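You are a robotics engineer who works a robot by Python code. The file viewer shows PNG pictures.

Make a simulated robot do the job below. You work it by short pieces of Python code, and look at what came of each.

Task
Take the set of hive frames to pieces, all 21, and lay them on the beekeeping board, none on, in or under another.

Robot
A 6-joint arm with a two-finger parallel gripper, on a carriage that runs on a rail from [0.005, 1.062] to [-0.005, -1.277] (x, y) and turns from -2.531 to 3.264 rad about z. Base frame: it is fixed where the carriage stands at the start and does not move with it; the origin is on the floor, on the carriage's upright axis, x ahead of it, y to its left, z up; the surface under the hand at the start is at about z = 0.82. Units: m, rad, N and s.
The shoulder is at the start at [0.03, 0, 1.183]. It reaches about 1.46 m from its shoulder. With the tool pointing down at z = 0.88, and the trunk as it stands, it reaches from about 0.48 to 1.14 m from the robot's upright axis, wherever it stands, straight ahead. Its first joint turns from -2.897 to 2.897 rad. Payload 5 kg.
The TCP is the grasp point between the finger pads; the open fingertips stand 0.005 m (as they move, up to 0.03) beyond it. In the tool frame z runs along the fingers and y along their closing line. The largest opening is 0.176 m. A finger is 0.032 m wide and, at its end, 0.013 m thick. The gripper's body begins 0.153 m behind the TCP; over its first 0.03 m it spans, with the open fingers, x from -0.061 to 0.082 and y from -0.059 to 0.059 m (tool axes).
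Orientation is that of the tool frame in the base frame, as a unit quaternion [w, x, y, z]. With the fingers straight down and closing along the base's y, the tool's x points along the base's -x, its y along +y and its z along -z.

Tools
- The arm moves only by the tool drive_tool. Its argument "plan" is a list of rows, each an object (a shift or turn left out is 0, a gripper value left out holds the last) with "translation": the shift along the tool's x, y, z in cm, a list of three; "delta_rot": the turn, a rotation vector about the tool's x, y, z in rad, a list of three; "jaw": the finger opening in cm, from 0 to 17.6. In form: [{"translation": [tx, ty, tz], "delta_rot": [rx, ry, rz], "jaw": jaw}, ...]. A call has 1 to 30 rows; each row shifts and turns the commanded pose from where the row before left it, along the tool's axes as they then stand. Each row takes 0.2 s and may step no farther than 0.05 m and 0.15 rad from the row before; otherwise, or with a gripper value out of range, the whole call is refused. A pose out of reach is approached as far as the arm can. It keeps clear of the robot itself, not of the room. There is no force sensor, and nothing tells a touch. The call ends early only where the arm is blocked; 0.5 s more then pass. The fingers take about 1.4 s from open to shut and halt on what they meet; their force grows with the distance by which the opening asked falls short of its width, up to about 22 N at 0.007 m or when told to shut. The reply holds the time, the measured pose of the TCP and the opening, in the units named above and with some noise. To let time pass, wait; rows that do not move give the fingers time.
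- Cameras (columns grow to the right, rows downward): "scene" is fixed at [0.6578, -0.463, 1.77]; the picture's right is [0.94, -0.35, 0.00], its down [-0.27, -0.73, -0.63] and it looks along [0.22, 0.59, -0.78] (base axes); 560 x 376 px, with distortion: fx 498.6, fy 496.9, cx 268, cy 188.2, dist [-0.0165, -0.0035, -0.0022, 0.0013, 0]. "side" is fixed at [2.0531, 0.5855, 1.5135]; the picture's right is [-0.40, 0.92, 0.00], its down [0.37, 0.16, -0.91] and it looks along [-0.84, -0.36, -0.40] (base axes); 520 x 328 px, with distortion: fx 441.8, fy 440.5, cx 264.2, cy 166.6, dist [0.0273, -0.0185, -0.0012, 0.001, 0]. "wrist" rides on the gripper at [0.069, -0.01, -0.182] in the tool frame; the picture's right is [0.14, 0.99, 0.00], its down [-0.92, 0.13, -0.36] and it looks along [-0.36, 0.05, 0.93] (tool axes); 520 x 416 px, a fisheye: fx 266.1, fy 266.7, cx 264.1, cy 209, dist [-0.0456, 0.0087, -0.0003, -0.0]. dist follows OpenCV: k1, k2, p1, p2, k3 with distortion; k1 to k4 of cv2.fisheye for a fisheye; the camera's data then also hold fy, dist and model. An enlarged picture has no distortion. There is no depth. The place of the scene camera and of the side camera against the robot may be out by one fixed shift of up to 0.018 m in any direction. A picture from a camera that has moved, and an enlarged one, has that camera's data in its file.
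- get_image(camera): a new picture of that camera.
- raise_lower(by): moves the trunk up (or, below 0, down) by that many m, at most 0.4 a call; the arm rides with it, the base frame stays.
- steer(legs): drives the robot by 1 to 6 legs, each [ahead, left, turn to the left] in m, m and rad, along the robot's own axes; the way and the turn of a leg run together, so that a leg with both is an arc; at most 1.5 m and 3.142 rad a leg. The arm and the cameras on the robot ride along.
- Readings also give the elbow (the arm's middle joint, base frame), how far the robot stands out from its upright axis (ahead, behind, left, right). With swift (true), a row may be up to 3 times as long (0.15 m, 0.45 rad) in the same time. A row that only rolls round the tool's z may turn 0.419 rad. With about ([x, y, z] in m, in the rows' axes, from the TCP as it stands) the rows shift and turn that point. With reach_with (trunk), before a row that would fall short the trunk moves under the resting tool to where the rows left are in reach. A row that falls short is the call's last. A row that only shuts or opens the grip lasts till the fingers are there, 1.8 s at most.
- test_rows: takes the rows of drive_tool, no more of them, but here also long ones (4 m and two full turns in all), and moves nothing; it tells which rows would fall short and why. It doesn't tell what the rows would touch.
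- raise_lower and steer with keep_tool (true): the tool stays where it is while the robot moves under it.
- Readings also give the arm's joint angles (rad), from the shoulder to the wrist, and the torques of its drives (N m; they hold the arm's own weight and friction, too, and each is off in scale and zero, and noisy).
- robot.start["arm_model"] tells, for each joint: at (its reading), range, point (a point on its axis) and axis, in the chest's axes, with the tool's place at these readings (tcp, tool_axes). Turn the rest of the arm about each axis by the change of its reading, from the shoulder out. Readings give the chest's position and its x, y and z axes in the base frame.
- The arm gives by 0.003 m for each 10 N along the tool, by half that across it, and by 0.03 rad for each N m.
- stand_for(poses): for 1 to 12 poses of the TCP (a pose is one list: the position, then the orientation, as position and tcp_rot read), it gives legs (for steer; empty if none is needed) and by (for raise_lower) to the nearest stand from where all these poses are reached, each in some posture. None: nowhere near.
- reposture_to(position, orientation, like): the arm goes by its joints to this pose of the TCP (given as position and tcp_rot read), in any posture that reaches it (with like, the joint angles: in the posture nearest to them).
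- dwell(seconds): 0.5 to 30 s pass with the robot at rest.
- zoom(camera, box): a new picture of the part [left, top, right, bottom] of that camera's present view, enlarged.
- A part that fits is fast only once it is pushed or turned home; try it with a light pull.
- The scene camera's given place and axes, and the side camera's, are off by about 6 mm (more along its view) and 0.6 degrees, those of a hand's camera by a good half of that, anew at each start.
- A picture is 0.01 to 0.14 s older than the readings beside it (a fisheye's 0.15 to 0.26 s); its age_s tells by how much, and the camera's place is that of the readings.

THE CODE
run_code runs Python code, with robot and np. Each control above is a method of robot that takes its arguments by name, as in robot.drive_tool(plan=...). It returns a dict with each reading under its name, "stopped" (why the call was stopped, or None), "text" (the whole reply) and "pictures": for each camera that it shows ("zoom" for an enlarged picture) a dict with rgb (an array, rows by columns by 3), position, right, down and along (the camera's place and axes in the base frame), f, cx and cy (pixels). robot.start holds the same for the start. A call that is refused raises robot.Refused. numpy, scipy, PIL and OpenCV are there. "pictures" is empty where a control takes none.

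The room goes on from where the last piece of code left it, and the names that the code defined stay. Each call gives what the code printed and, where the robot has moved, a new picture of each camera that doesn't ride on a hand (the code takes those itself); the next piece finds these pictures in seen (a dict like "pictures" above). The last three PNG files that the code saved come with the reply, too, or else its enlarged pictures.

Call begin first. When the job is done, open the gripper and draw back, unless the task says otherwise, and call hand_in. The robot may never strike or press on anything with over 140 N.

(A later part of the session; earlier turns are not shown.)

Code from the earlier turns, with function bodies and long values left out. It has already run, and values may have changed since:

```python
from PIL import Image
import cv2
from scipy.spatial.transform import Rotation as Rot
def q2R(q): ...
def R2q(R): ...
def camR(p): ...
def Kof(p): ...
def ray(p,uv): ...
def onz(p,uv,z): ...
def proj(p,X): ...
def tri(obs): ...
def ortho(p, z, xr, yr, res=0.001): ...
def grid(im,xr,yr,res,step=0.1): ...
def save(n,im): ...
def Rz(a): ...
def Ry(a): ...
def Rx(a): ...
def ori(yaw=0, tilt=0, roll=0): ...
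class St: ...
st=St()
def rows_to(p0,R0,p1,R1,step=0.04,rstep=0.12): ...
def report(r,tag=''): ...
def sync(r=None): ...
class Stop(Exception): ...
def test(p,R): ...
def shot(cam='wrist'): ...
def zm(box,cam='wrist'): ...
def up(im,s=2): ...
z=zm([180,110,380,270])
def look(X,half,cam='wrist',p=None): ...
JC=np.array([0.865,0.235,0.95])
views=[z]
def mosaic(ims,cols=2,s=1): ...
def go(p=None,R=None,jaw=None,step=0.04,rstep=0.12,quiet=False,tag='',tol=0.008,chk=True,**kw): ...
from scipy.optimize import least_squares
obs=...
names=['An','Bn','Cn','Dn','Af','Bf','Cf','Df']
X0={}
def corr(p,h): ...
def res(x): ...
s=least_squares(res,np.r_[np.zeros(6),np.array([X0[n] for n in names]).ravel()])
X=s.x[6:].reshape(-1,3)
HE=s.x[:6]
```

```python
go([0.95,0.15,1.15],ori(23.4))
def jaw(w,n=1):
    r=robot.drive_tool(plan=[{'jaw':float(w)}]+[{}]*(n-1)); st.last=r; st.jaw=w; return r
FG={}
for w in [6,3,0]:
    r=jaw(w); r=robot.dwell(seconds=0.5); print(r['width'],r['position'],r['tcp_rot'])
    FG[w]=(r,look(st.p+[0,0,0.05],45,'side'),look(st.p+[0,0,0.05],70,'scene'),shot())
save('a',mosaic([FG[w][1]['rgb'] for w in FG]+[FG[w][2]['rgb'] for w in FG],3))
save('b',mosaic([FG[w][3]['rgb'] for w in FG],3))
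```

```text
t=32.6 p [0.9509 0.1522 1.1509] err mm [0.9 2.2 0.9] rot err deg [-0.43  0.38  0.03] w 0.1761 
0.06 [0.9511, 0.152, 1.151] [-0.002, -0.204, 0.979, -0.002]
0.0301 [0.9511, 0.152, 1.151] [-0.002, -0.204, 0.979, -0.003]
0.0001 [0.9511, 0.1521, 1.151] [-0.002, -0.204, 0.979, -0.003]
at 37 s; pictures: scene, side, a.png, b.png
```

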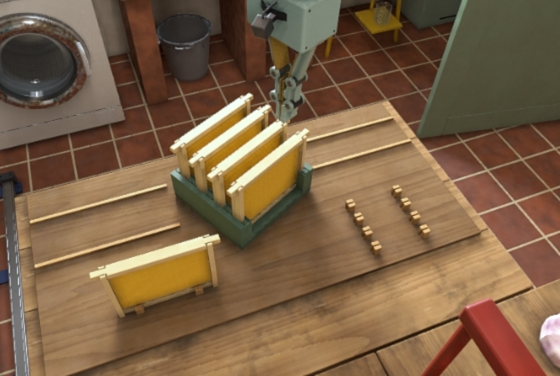

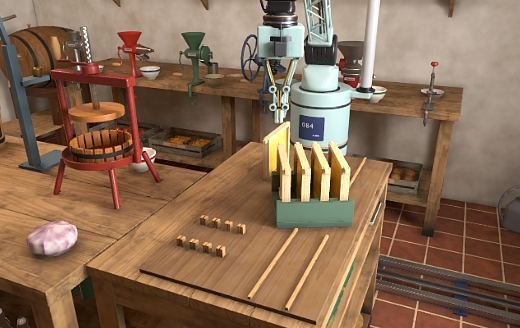

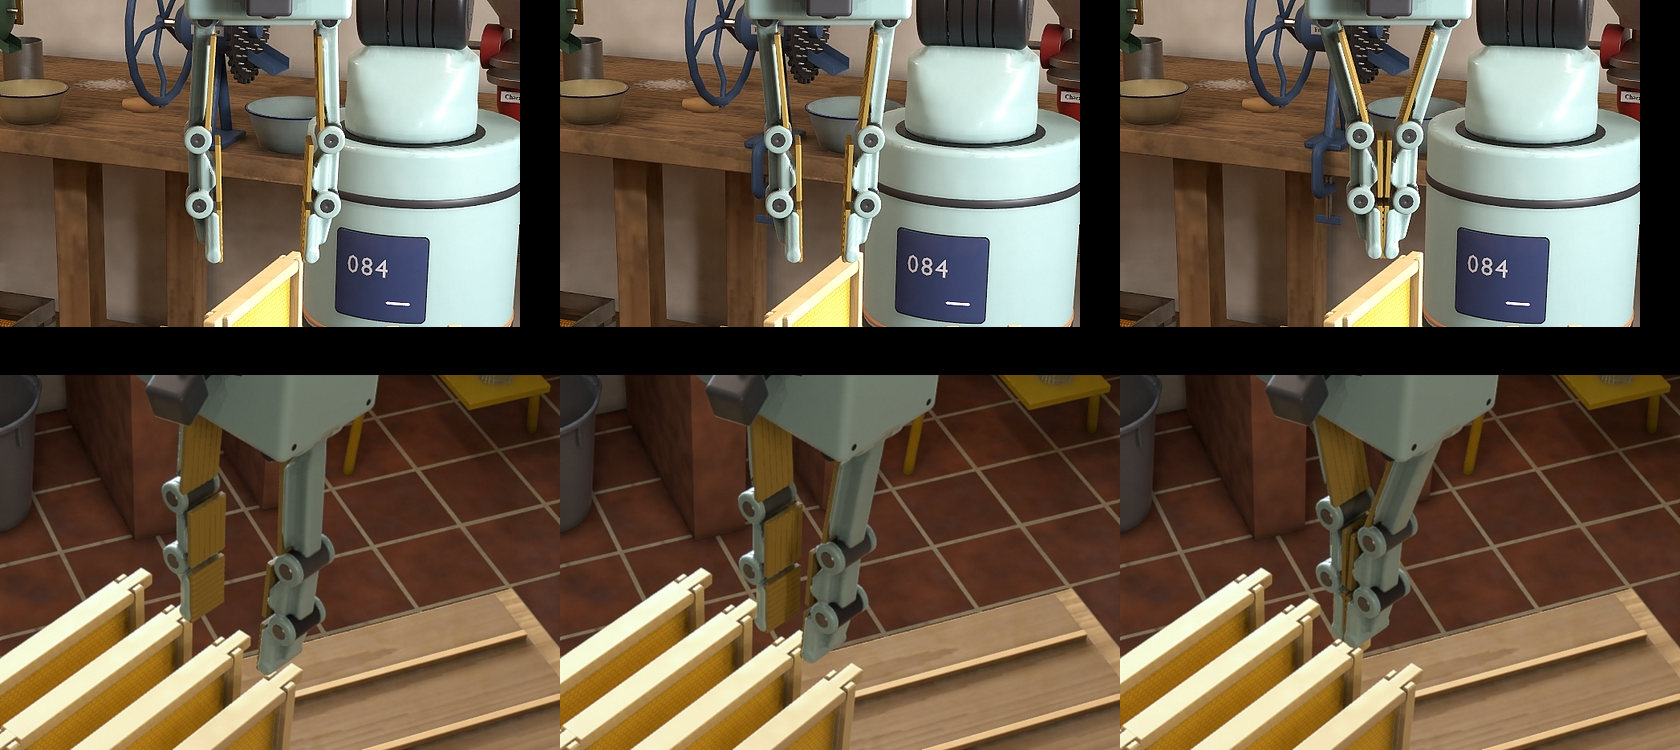

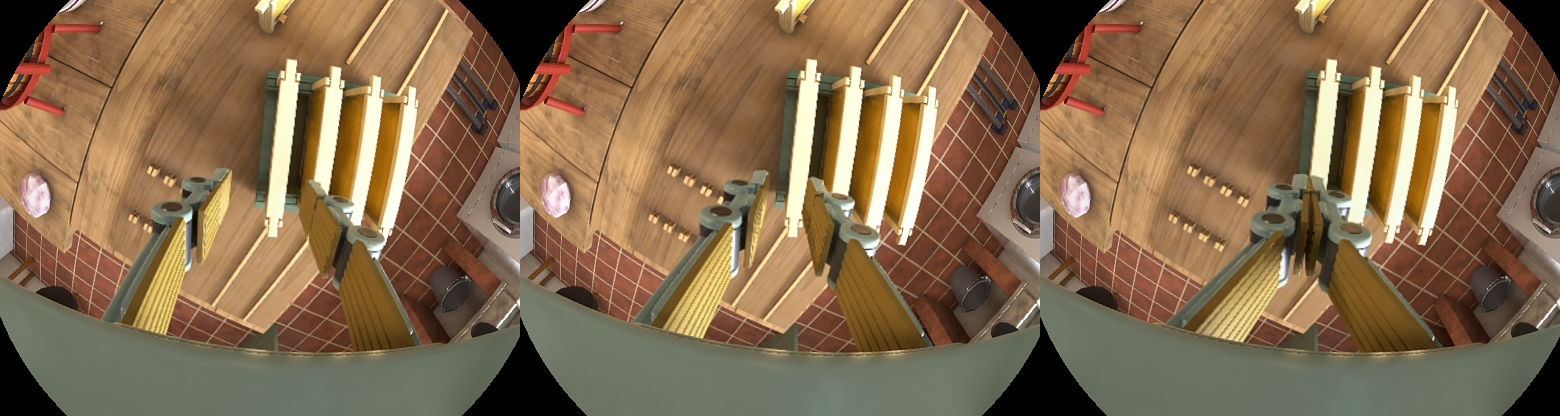

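```python
def toolpts(r,pts): return np.array(r['position'])+np.array(pts)@q2R(r['tcp_rot']).T
def draw(p,pts,s=2,col=(255,0,0),line=False,im=None):
    im=up(p['rgb'],s) if im is None else im
    uv=(proj(p,pts)+0.5)*s
    if line: cv2.polylines(im,[np.round(uv*16).astype(np.int32)],line=='closed',col,1,cv2.LINE_AA,4)
    else:
        for u in uv: cv2.circle(im,(int(round(u[0])),int(round(u[1]))),2,col,-1)
    return im
ims=[]
FZ={}
for w in [0,3]:
    jaw(w); r=robot.dwell(seconds=0.5)
    z=zm([220,160,320,260]); FZ[w]=(r,z)
    pts=[[x,y*w/200,zz] for x in(-0.016,0.016) for y in (-1,1) for zz in (0,0.03)]
    im=draw(z,toolpts(r,pts)); im=draw(corr(z,HE),toolpts(r,pts),col=(0,0,255),im=im); ims.append(im)
save('a',mosaic(ims))
sd=look(st.p+[0,0,0.02],30,'side'); sc=look(st.p+[0,0,0.02],40,'scene')
save('b',draw(sd,toolpts(r,pts))); save('c',draw(sc,toolpts(r,pts)))
```

```text
at 39 s; pictures: scene, side, b.png, c.png
```

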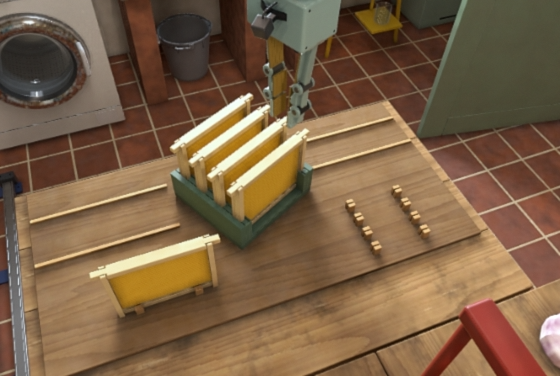

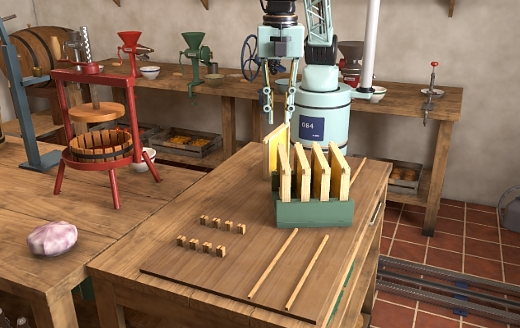

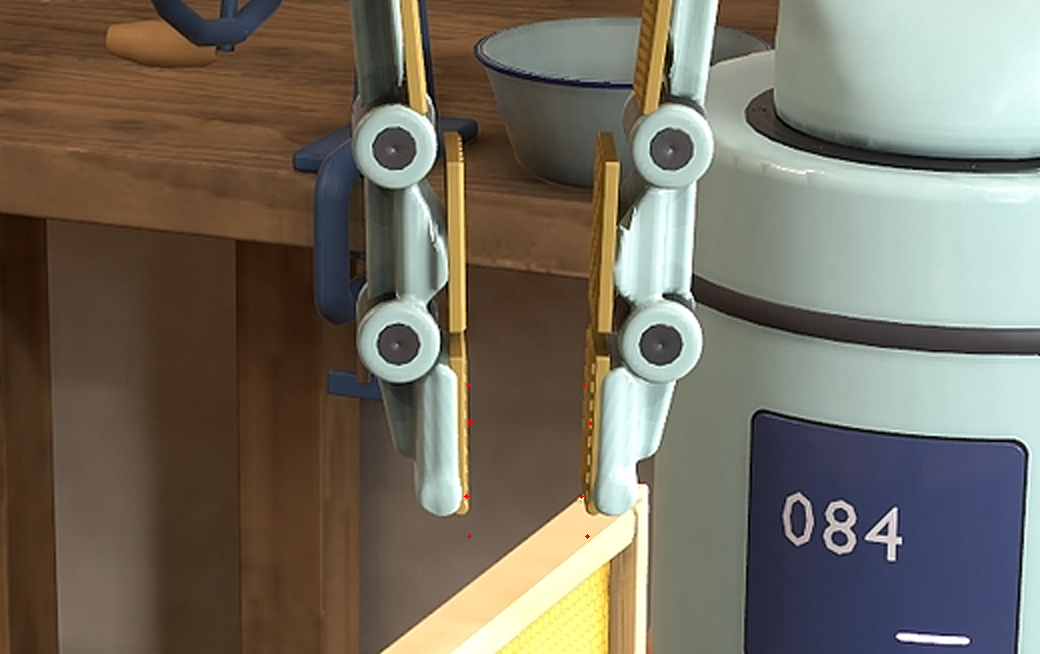

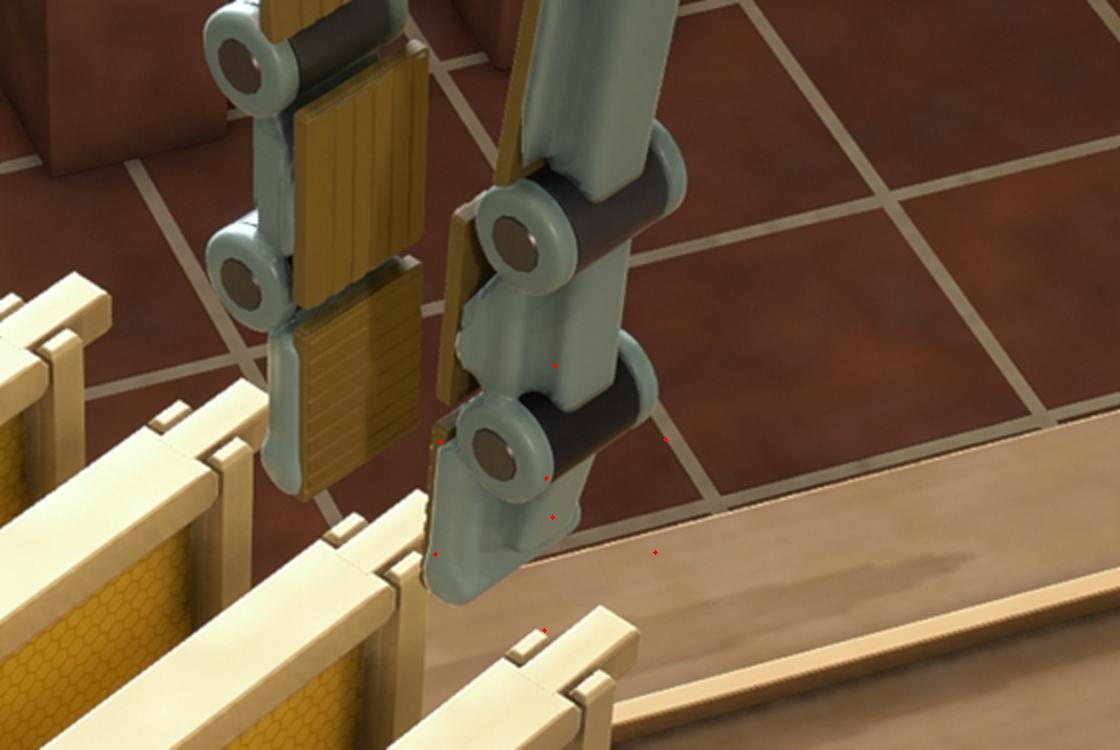

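View /workdir/runs/start0/a.png

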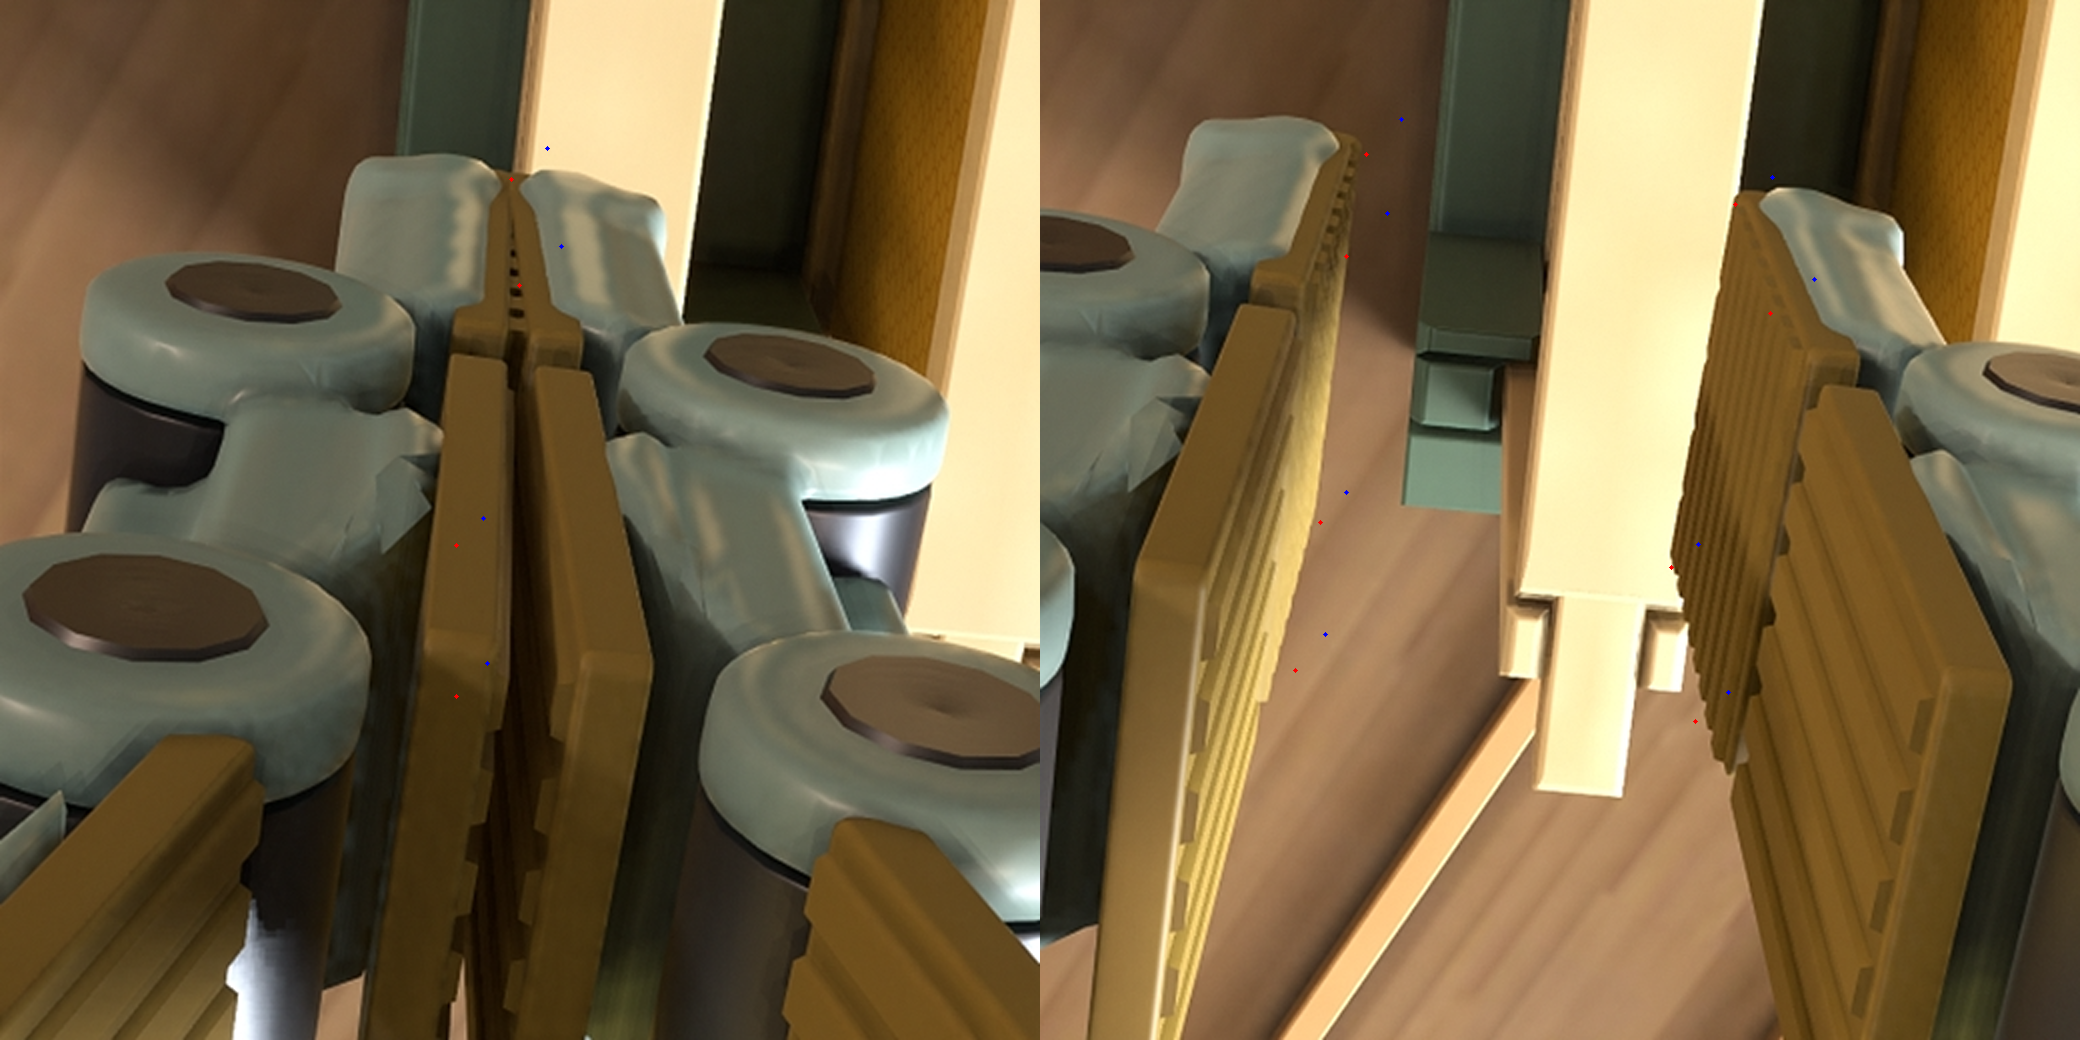

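```python
from scipy.ndimage import map_coordinates, gaussian_filter
def gray(p): 
    if 'g' not in p: p['g']=gaussian_filter(p['rgb'].astype(float).mean(2),0.7)
    return p['g']
def blue(p):
    if 'b' not in p: p['b']=gaussian_filter(p['rgb'][...,2].astype(float),0.7)
    return p['b']
# corner refinement of lug tips by looking at crops
def crops(v,pts,h=np.zeros(6),half=16,s=6):
    p=views[v]; out=[]
    for uv in proj(corr(p,h),pts):
        M=np.array([[s,0,half*s-uv[0]*s],[0,s,half*s-uv[1]*s]])
        im=cv2.warpAffine(np.ascontiguousarray(p['rgb']),M,(2*half*s,2*half*s),flags=cv2.INTER_CUBIC)
        cv2.circle(im,(half*s,half*s),2,(255,0,0),-1); out.append(im)
    return out
ims=[]
for v in [0,1,2,3,4,6,7,8,9]: ims+=crops(v,X,HE)
save('a',mosaic(ims,8))
print(np.round(s.fun[:-6].reshape(-1,2),1).T)
```

```text
[[-0.4 -0.3  0.3  0.6  0.7 -0.1 -0.1  0.6 -0.1  0.2 -0.2 -1.3 -0.2  0.2  0.2  1.8 -2.7  1.5 -0.9 -0.4 -0.7 -1.2  2.  -0.1 -0.4  0.4  1.9  1.1 -0.8 -0.6  0.3
  -0.5  0.3 -0.3 -0.4  0.1 -1.5  0.7]
 [-1.2 -1.5 -0.6 -0.9 -1.4 -0.9 -0.6 -1.1 -0.9 -0.1 -0.2 -0.2  0.3  0.8  1.   1.3  0.8  0.6  1.1  1.3  2.3  2.4 -1.2  0.  -1.1 -1.7 -0.3 -0.6 -1.2 -1.1 -0.4
  -0.3  0.2  0.1  1.9  1.4  1.6  1.9]]
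at 39 s; pictures: a.png
```

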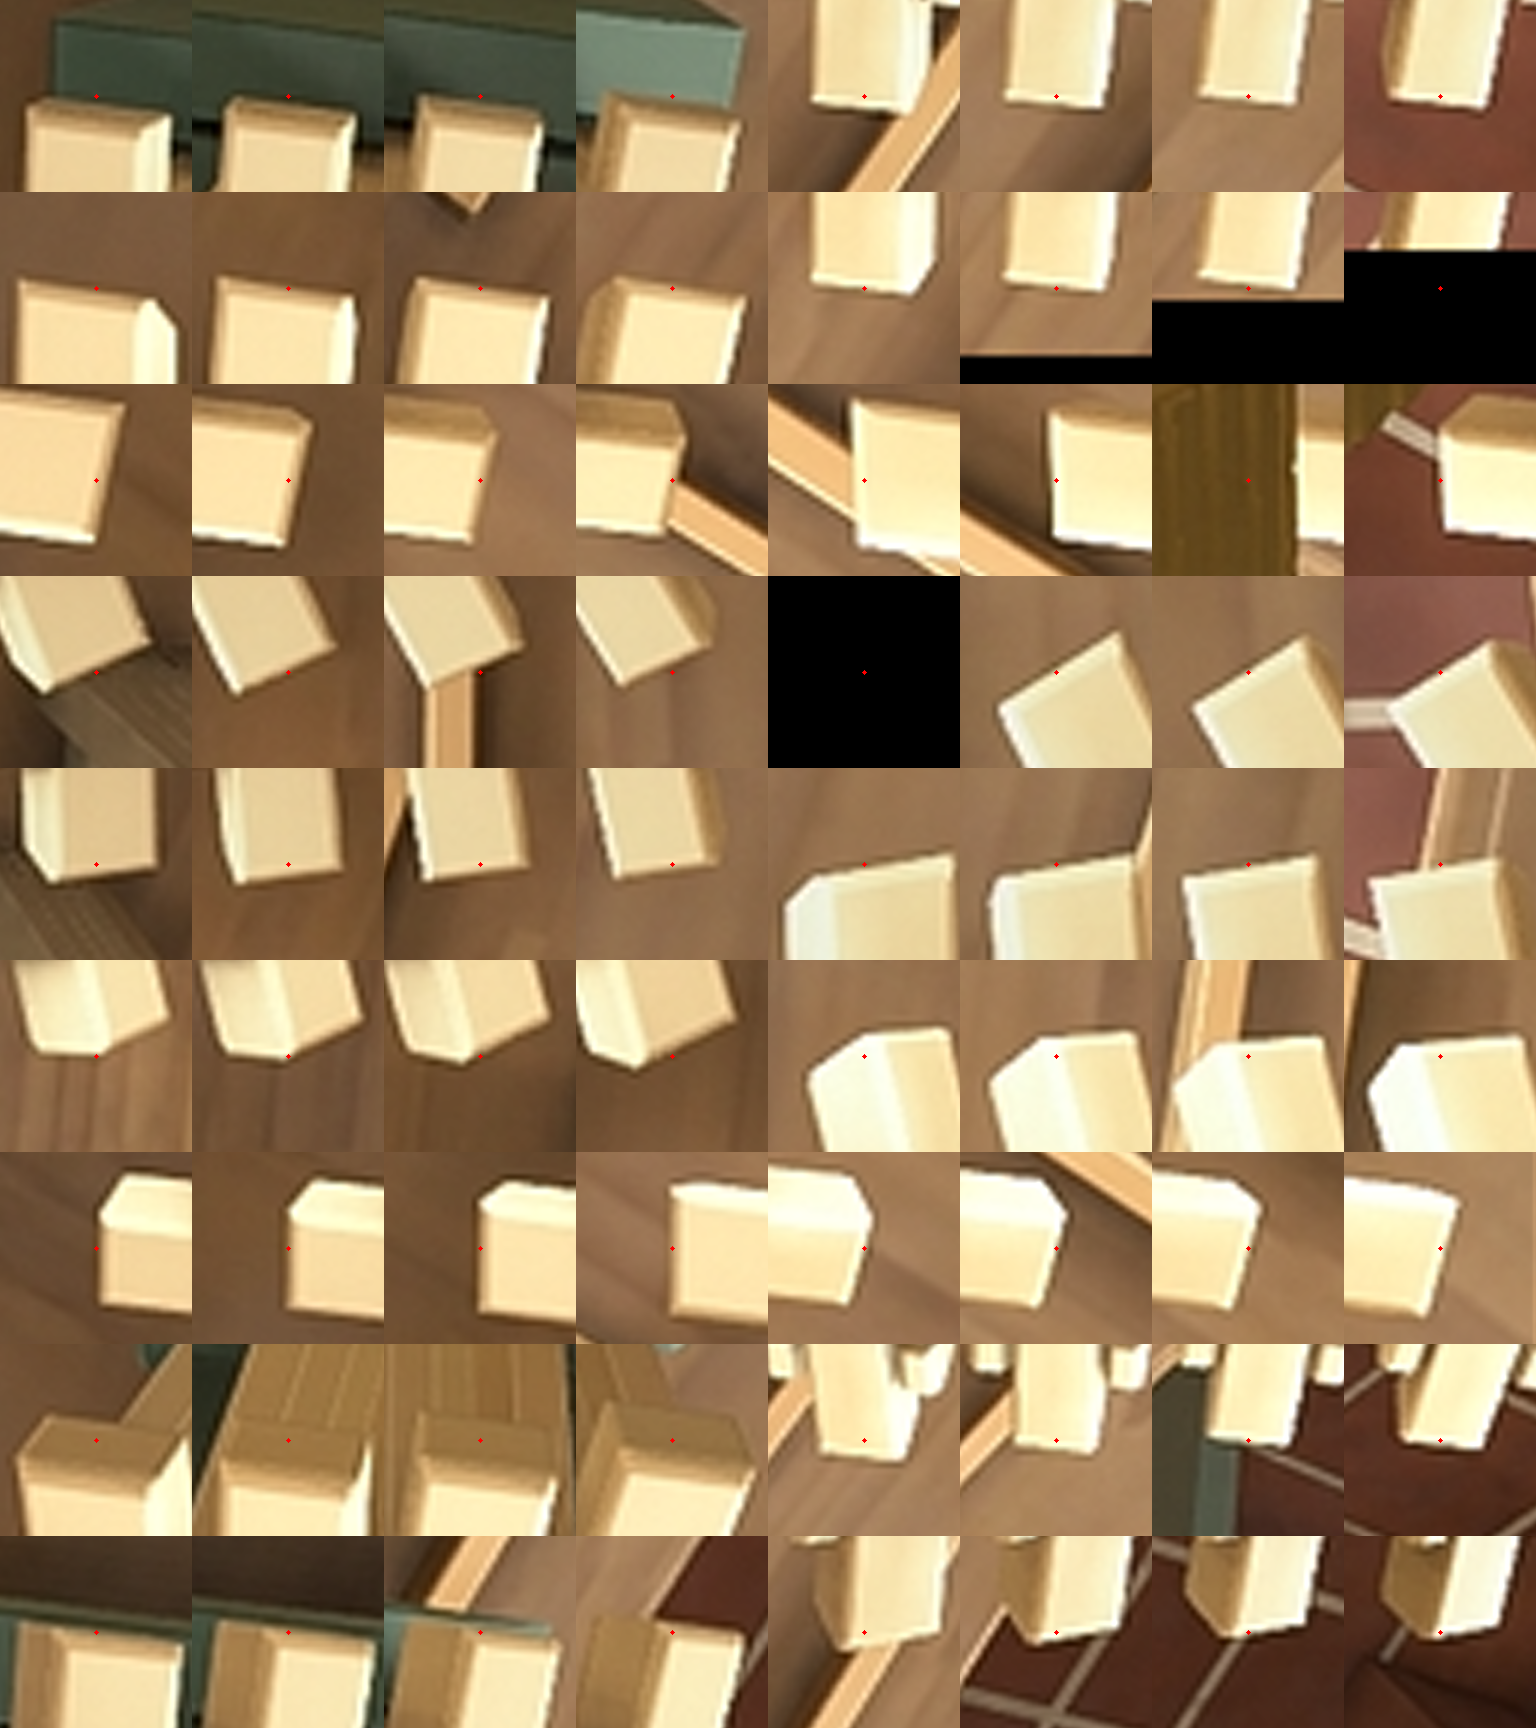

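```python
EDG=[]
for ax in range(3):
    a,b=[i for i in range(3) if i!=ax]
    for sa in(-1,1):
        for sb in(-1,1): EDG.append((ax,a,sa,b,sb))
def box(c,R,half): return (np.array(c,float),R,np.array(half,float))
def hidden(o,P,boxes,eps=0.0007):
    hid=np.zeros(len(P),bool)
    for c,R,h in boxes:
        oo=R.T@(o-c); pp=(P-c)@R; d=pp-oo; d=np.where(np.abs(d)<1e-12,1e-12,d); hh=np.maximum(h-eps,1e-5)
        t1=(-hh-oo)/d;t2=(hh-oo)/d
        tn=np.minimum(t1,t2).max(1);tf=np.maximum(t1,t2).min(1)
        hid|=(tn<tf)&(tn<1)&(tf>0)
    return hid
def overlapped(o,P,boxes,skip):
    # the ray goes on behind the point and soon meets another box of the same colour
    d=P-o; d/=np.linalg.norm(d,axis=1)[:,None]
    return hidden(o,P+d*0.02,[b for i,b in enumerate(boxes) if i!=skip],eps=0.0)
def samples(p,boxes,use=None,ds=0.004,sil=True,occ=[]):
    o=np.array(p['position']);out=[]
    for bi,(c,R,h) in enumerate(boxes):
        if use is not None and bi not in use: continue
        oo=R.T@(o-c)
        for ax,a,sa,b,sb in EDG:
            fa=oo[a]*sa>h[a];fb=oo[b]*sb>h[b]
            if (fa==fb if sil else not(fa or fb)): continue
            n=max(2,int(2*h[ax]/ds)); t=(np.arange(n)+0.5)/n*2-1
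            L=np.zeros((n,3));L[:,ax]=t;L[:,a]=sa;L[:,b]=sb
            P=c+(L*h)@R.T
            ok=~hidden(o,P,boxes+occ)
            if sil: ok&=~overlapped(o,P,boxes,bi)
            for l in L[ok]: out.append((bi,ax,*l))
    return np.array(out).reshape(-1,5)
def spts(S,boxes,shift=0):
    C=np.array([b[0] for b in boxes]);Rs=np.array([b[1] for b in boxes]);Hs=np.array([b[2] for b in boxes])
    bi=S[:,0].astype(int);L=S[:,2:]*Hs[bi]
    if shift: L=L+np.eye(3)[S[:,1].astype(int)]*shift
    return C[bi]+np.einsum('nij,nj->ni',Rs[bi],L)
def search(p,S,boxes,rng=6,img=None,minstr=8,pol=-1):
    g=gray(p) if img is None else img
    uv=proj(p,spts(S,boxes));t=proj(p,spts(S,boxes,0.001))-uv;t/=np.linalg.norm(t,axis=1)[:,None]+1e-9
    n=np.c_[-t[:,1],t[:,0]]
    S2=S.copy(); m=np.ones((len(S),3))*0.5; m[np.arange(len(S)),S[:,1].astype(int)]=1; S2[:,2:]*=m
    inn=proj(p,spts(S2,boxes))-uv; n*=np.where((inn*n).sum(1)>0,-1,1)[:,None]
    k=np.arange(-rng,rng+.01,0.25);Q=uv[:,None]+k[None,:,None]*n[:,None]
    pr=map_coordinates(g,[Q[...,1],Q[...,0]],order=1,mode='nearest')
    d=np.gradient(pr,0.25,axis=1); d=np.abs(d) if pol==0 else d*pol
    from scipy.ndimage import gaussian_filter1d
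    d=gaussian_filter1d(d,1.5,axis=1)
    j=d.argmax(1);ok=(d.max(1)>minstr)&(j>0)&(j<len(k)-1)&(uv[:,0]>3)&(uv[:,1]>3)&(uv[:,0]<g.shape[1]-4)&(uv[:,1]<g.shape[0]-4)
    return S[ok],(uv+k[j][:,None]*n)[ok],n[ok]
def wire(p,boxes,s=2,im=None,col=(255,0,0),occ=[]):
    im=up(p['rgb'],s) if im is None else im
    S=samples(p,boxes,ds=0.0012,sil=False,occ=occ)
    if len(S):
        for u in (proj(p,spts(S,boxes))+0.5)*s-0.5:
            x,y=int(round(u[0])),int(round(u[1]))
            if 0<=x<im.shape[1] and 0<=y<im.shape[0]: im[y,x]=col
    return im
def topmodel(g):
    cx,cy,yaw,pitch,zt,L1,w,h,L,wl,hl=g[:11];R=Rz(yaw);B=[]
    for i in range(4):
        c=np.array([cx,cy,0])+R@[g[11+2*i],(i-1.5)*pitch+g[12+2*i],0]
        B.append(box(c+[0,0,zt-h/2],R,[L1/2,w/2,h/2]))
        for sg in(-1,1): B.append(box(c+R@[sg*(L/2-0.008),0,zt-hl/2],R,[0.008,wl/2,hl/2]))
    return B
g0=np.r_[0.890,0.2325,27.05,0.0554,1.008,0.18,0.021,0.012,0.232,0.013,0.011,np.zeros(8)]
VI=[0,1,2,3,4,6,7,8,9]
def fingerres(h):
    out=[]
    for w,y,uv in [(3,-0.015,(159,69.5)),(3,0.015,(348.5,96)),(0,0,(255.5,86))]:
        r,z=FZ[w]; out+=list(proj(corr(z,h),toolpts(r,[[0.016,y,0.03 if w else 0.028]]))[0]-uv)
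    return np.array(out)*np.tile([1,0.15],3)
x=np.r_[np.zeros(6),g0,np.zeros(6*len(VI))]
def vcam(x,k): return corr(corr(views[VI[k]],x[:6]),x[25+6*k:31+6*k])
for it,rng in enumerate([10,8,5,4,3,2.5]):
    B=topmodel(x[6:25]);M=[]
    for k,v in enumerate(VI):
        gray(views[v]); q=vcam(x,k); S=samples(q,B); M.append(search(q,S,B,rng))
    def f(x):
        B=topmodel(x[6:25]);out=[]
        for k,(S,uv,n) in enumerate(M):
            e=((proj(vcam(x,k),spts(S,B))-uv)*n).sum(1); out.append(np.sign(e)*np.sqrt(np.log1p((e/0.7)**2))*0.5)
        return np.r_[np.concatenate(out),x[:3]/0.006,x[3:6]/0.003,x[17:25]/0.001,(x[25:].reshape(-1,6)/np.array([.001]*3+[.0003]*3)).ravel(),fingerres(x[:6])/1.5]
    s=least_squares(f,x,x_scale=np.r_[[.003]*6,.001,.001,.3,[.001]*16,[.001]*(6*len(VI))],max_nfev=15); x=s.x
    print(it,x[:6],x[6:17],s.cost)
print(x[17:25]);print(x[25:].reshape(-1,6)); print(fingerres(x[:6]))
B=topmodel(x[6:25])
save('a',mosaic([wire(vcam(x,k),B) for k in (1,2,5,8)]))
```

```text
0 [-0.0004  0.0066 -0.001   0.0009  0.002   0.001 ] [ 0.8897  0.2321 25.6812  0.0551  1.0112  0.175   0.0212  0.0112  0.2311  0.0112  0.0113] 612.6566111541616
1 [-0.0003  0.0064 -0.0005  0.0008  0.002   0.0007] [ 0.8897  0.2321 25.7146  0.0551  1.0112  0.1751  0.0213  0.0111  0.2314  0.0114  0.0111] 490.4373200561682
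2 [-0.0004  0.0066 -0.0007  0.0009  0.002   0.0008] [ 0.8896  0.2321 25.6959  0.0551  1.011   0.1752  0.0213  0.0111  0.2315  0.0114  0.011 ] 327.7001150371515
3 [-0.0006  0.0066 -0.0006  0.0009  0.0021  0.0007] [ 0.8897  0.2321 25.7024  0.0551  1.0109  0.1754  0.0214  0.0111  0.2317  0.0115  0.0109] 252.1479405816329
4 [-0.0007  0.0066 -0.0009  0.0009  0.0021  0.0008] [ 0.8897  0.2321 25.6822  0.0551  1.0108  0.1755  0.0214  0.011   0.2316  0.0115  0.011 ] 201.53083774281566
5 [-0.0007  0.0067 -0.0011  0.0009  0.0021  0.0009] [ 0.8897  0.2321 25.6668  0.0551  1.0108  0.1757  0.0214  0.011   0.2316  0.0115  0.0109] 177.69249138524142
[ 0. -0. -0.  0. -0.  0. -0. -0.]
[[-0.0012 -0.0014 -0.0004  0.0003 -0.0003  0.0003]
 [-0.0009  0.003   0.0002 -0.0009 -0.0001 -0.0007]
 [ 0.0011  0.0009  0.     -0.0003  0.0003  0.0006]
 [ 0.0016  0.0007 -0.0001 -0.0002  0.0005 -0.0006]
 [-0.0005  0.0013  0.0009 -0.0004 -0.0003  0.0003]
 [-0.0002 -0.0002 -0.0008 -0.0002 -0.     -0.0001]
 [-0.0001  0.0008 -0.001  -0.0002 -0.0001 -0.0001]
 [ 0.0005  0.0015  0.0013 -0.0007  0.      0.0002]
 [ 0.      0.0002  0.0008 -0.0002 -0.      0.0001]]
[ 6.1178 -0.9272  2.1456 -1.1359  2.8649 -1.0642]
at 39 s; pictures: none, as the robot has not moved
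```

```python
HE=x[:6].copy(); G=x[6:25].copy()
def save(n,im):
    if max(im.shape[:2])>1800: f=1800/max(im.shape[:2]); im=cv2.resize(im,None,fx=f,fy=f,interpolation=cv2.INTER_AREA)
    Image.fromarray(im).save(n+'.png')
save('a',wire(corr(views[9],HE),B,3)); save('b',wire(corr(views[2],HE),B,3))
```

```text
at 39 s; pictures: a.png, b.png
```

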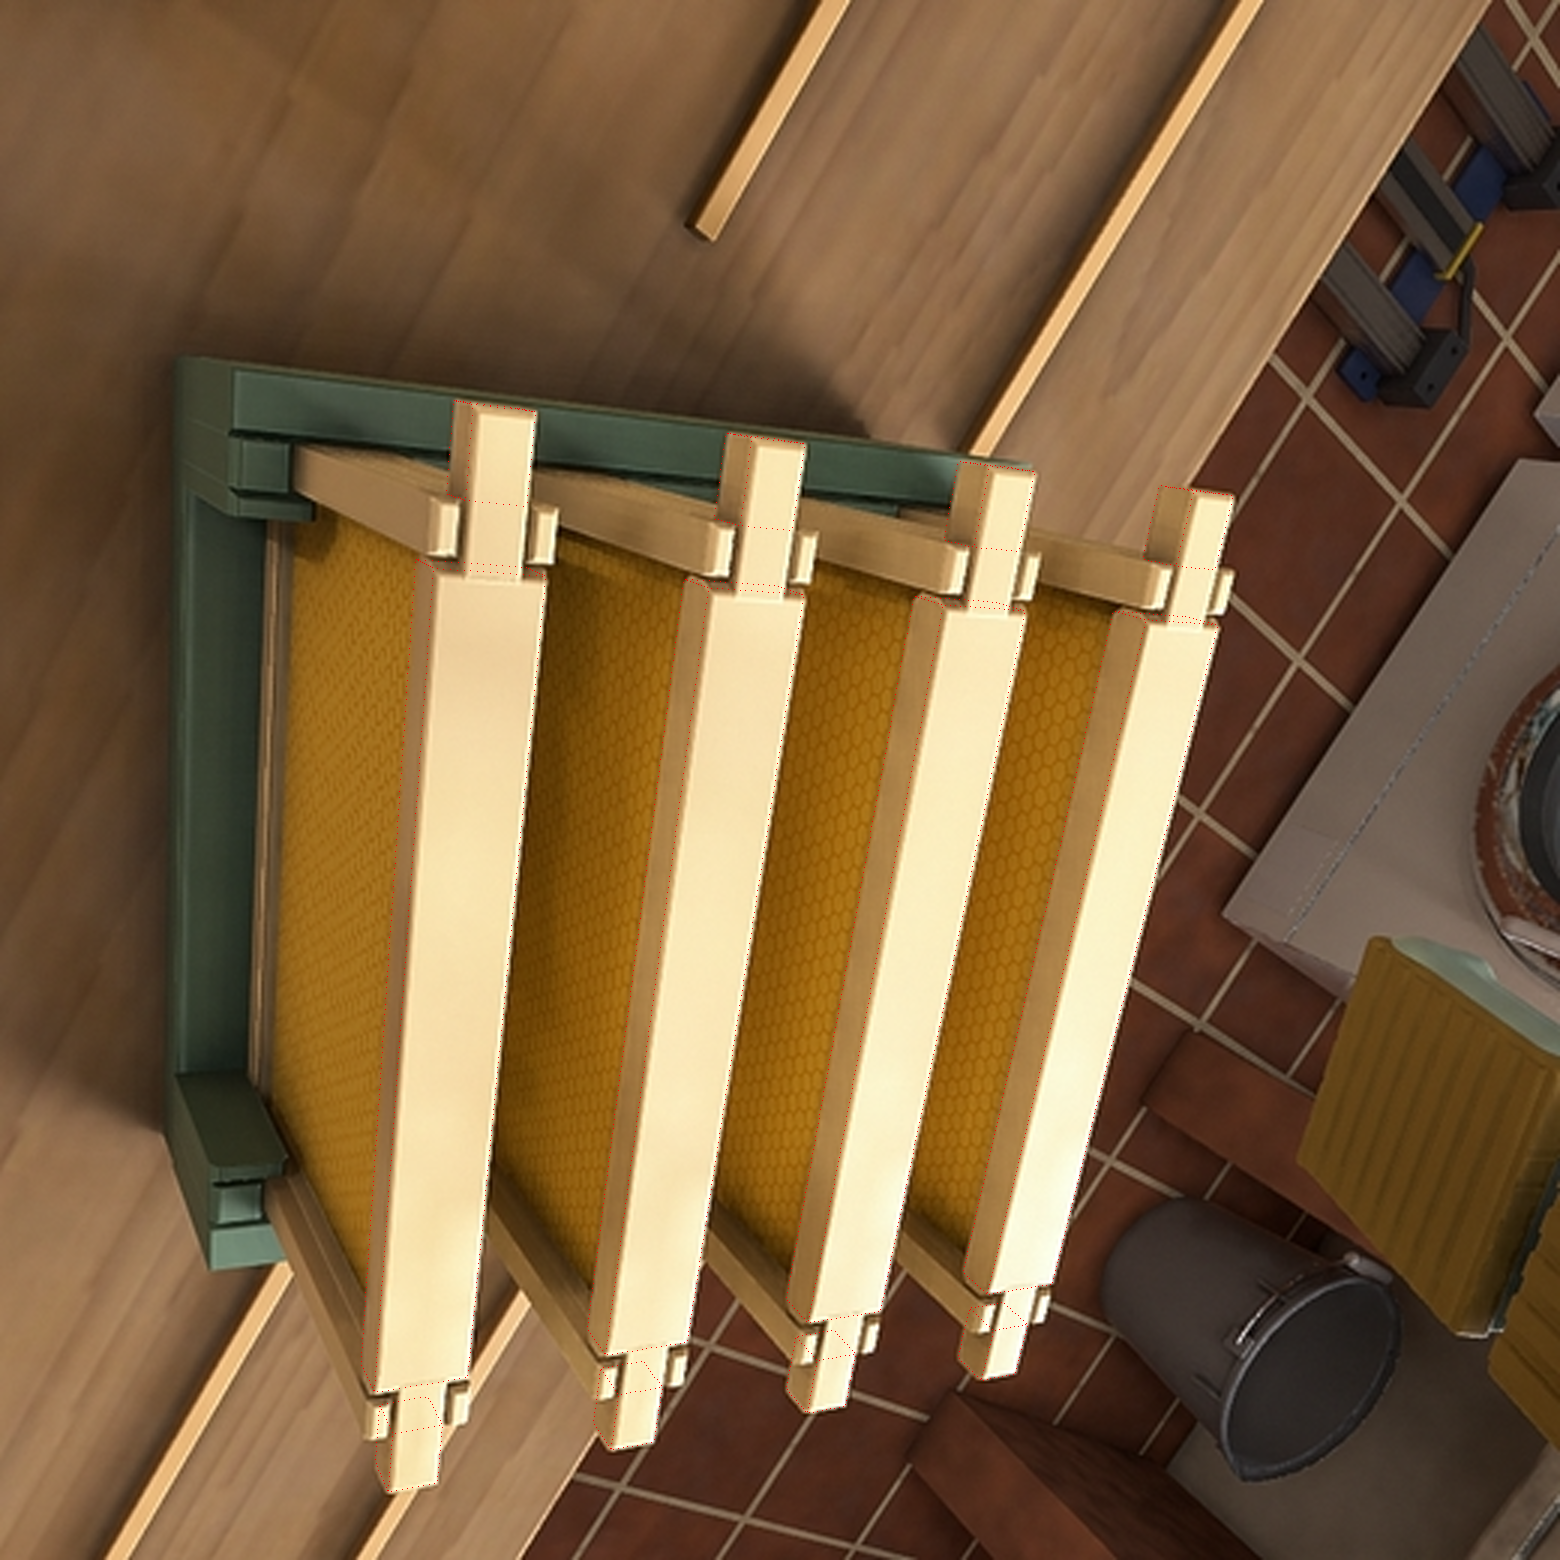

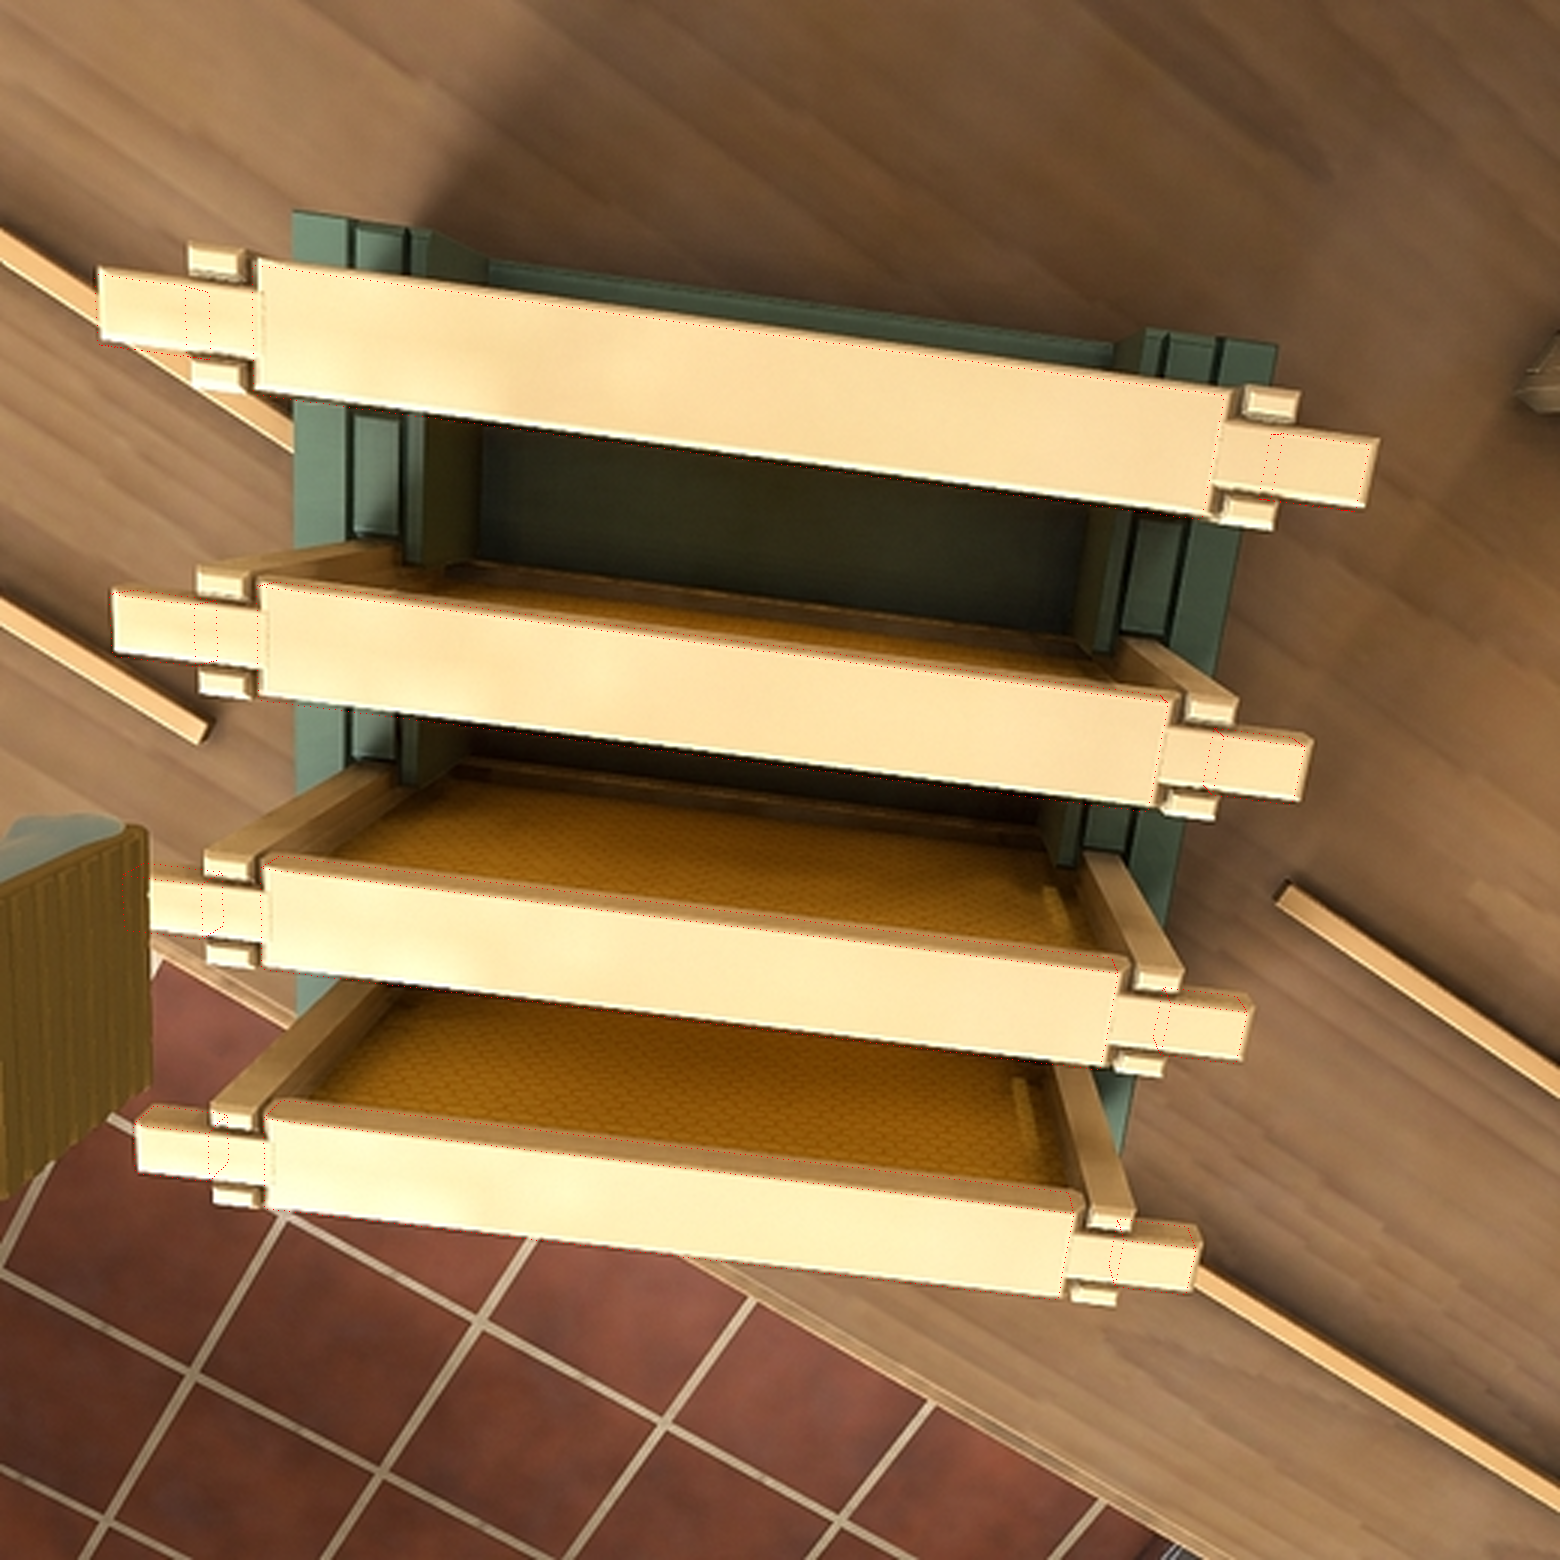

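```python
JCEN=np.array([G[0],G[1],0]); JY=G[2]; JR=Rz(JY); ZT=G[4]
def J(u,v,z): return JCEN+JR@np.array([u,v,0])+[0,0,z]
def toJ(P): return (np.array(P)-JCEN)@JR
def wshot(): return corr(shot(),HE)
def wlook(X,half,p=None): return corr(look(X,half,p=p),HE)
jaw(17.6)
SV={}
go([1.10,0.20,1.10],ori(0,15)); robot.dwell(seconds=0.5)
SV['f1']=wlook([1.16,0.03,0.84],55);SV['f2']=wlook([1.16,0.29,0.84],75); SV['f0']=wshot()
go([1.08,0.02,1.05],ori(0,10)); robot.dwell(seconds=0.5)
SV['g1']=wlook([1.16,0.03,0.84],55);SV['g2']=wlook([1.16,0.29,0.84],75); SV['g0']=wshot()
save('a',mosaic([SV[k]['rgb'] for k in ['f1','f2','f0','g1','g2','g0']],3))
```

```text
t=42.7 p [1.1021 0.2027 1.0993] err mm [ 2.1  2.7 -0.7] rot err deg [-0.13  0.99  0.1 ] w 0.1757 
 t=44.7 p [1.0779 0.0254 1.0464] err mm [-2.1  5.4 -3.6] rot err deg [ 0.19 -0.21  0.48] w 0.1757
at 45 s; pictures: scene, side, a.png
```

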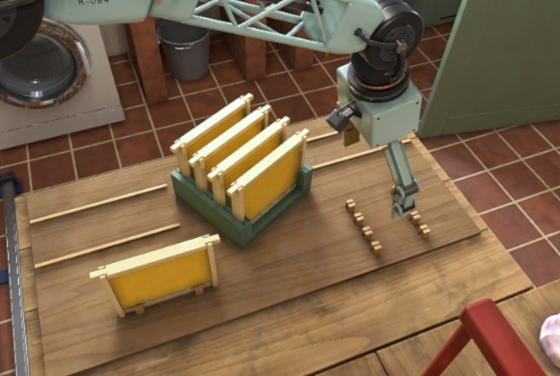

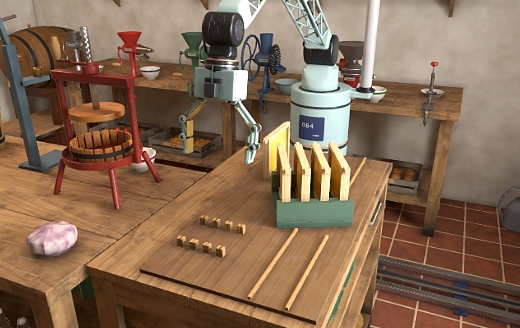

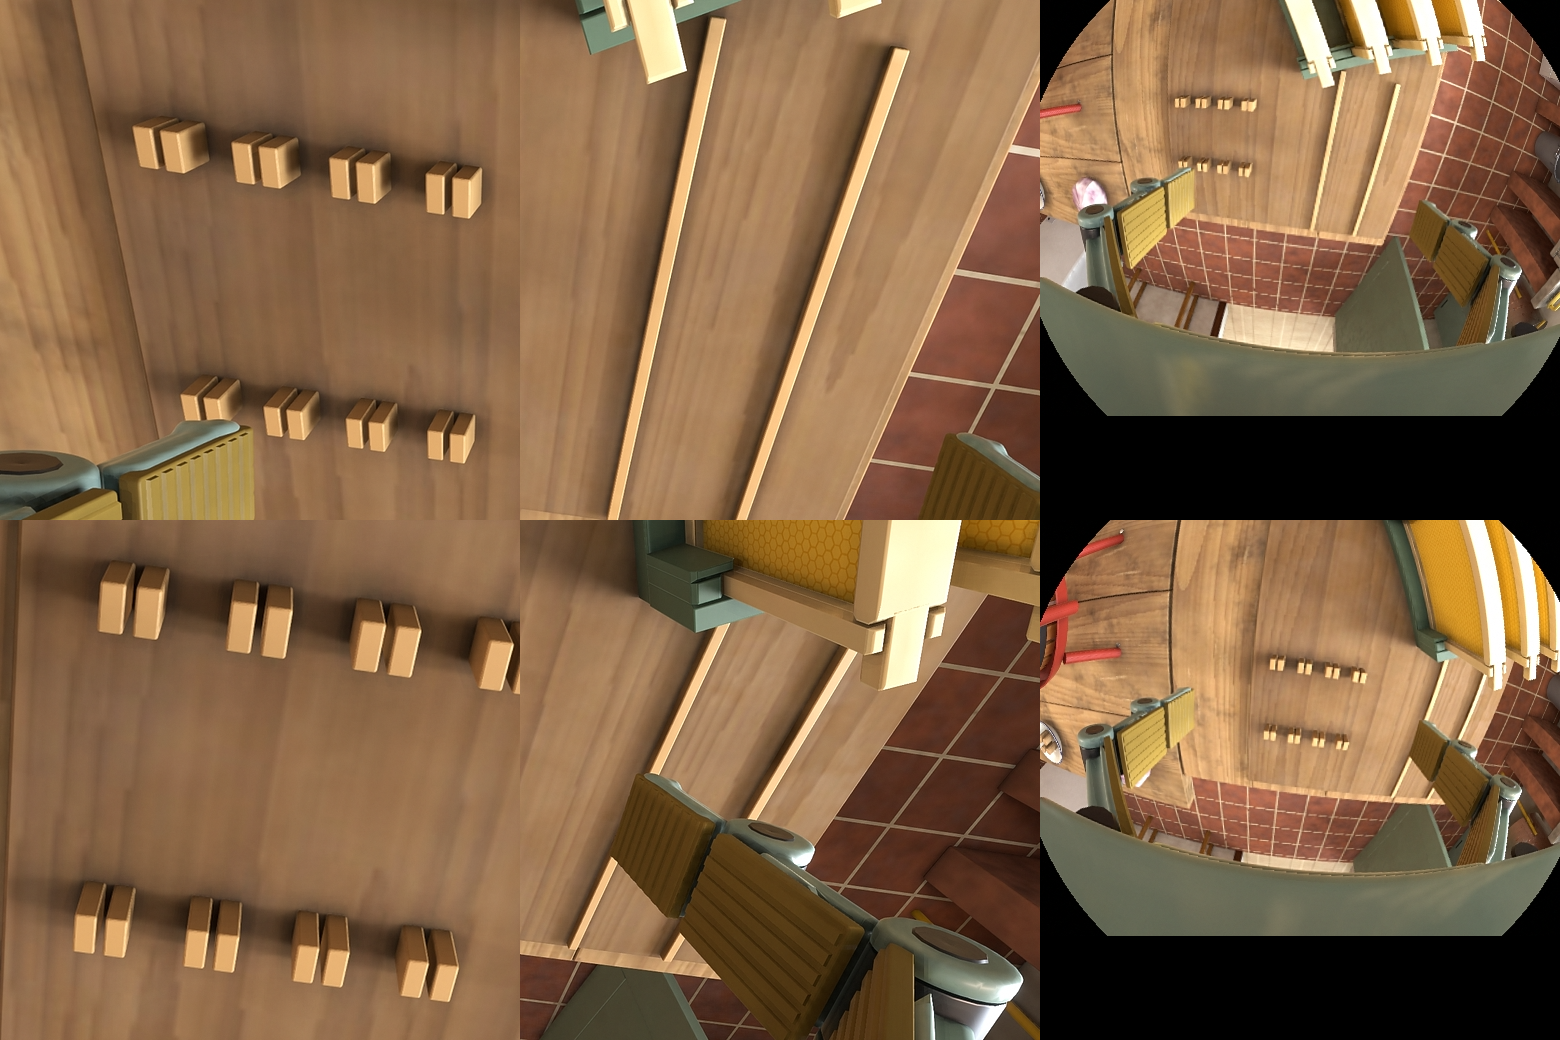

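```python
report(robot.dwell(seconds=0.5))
go([0.95,0.05,1.13],ori(0,0))
go([0.62,0.26,1.10],ori(0,0)); r=robot.dwell(seconds=0.5); report(r)
SV['h0']=wshot(); SV['h1']=wlook([0.56,0.26,0.84],100); SV['h2']=wlook([0.62,0.03,0.88],100); SV['h3']=wlook([0.72,0.03,0.85],30)
go([0.66,0.12,1.10],ori(0,0)); r=robot.dwell(seconds=0.5); report(r)
SV['i0']=wshot(); SV['i1']=wlook([0.56,0.26,0.84],100)
save('a',mosaic([SV[k]['rgb'] for k in ['h0','h1','h2','h3','i0','i1']],3))
```

```text
t=45.7 p [1.0782 0.0254 1.0466] err mm [-1.8  5.4 -3.4] rot err deg [-0.23 -0.1  -0.02] w 0.1757 
 t=46.9 p [0.9484 0.0516 1.1316] err mm [-1.6  1.6  1.6] rot err deg [-0.34 -0.92  0.11] w 0.1757 
 t=49.4 p [0.6198 0.2635 1.0976] err mm [-0.2  3.5 -2.4] rot err deg [-0.8  -0.69  0.11] w 0.1757 
 t=49.9 p [0.6195 0.2646 1.0979] err mm [-0.5  4.6 -2.1] rot err deg [-0.23  0.    0.23] w 0.1757 
 t=51.2 p [0.6594 0.1188 1.0989] err mm [-0.6 -1.2 -1.1] rot err deg [0.   0.   0.11] w 0.1757 
 t=51.7 p [0.6595 0.1201 1.1001] err mm [-0.5  0.1  0.1] rot err deg [-0.23 -0.11  0.  ] w 0.1757
at 52 s; pictures: scene, side, a.png
```

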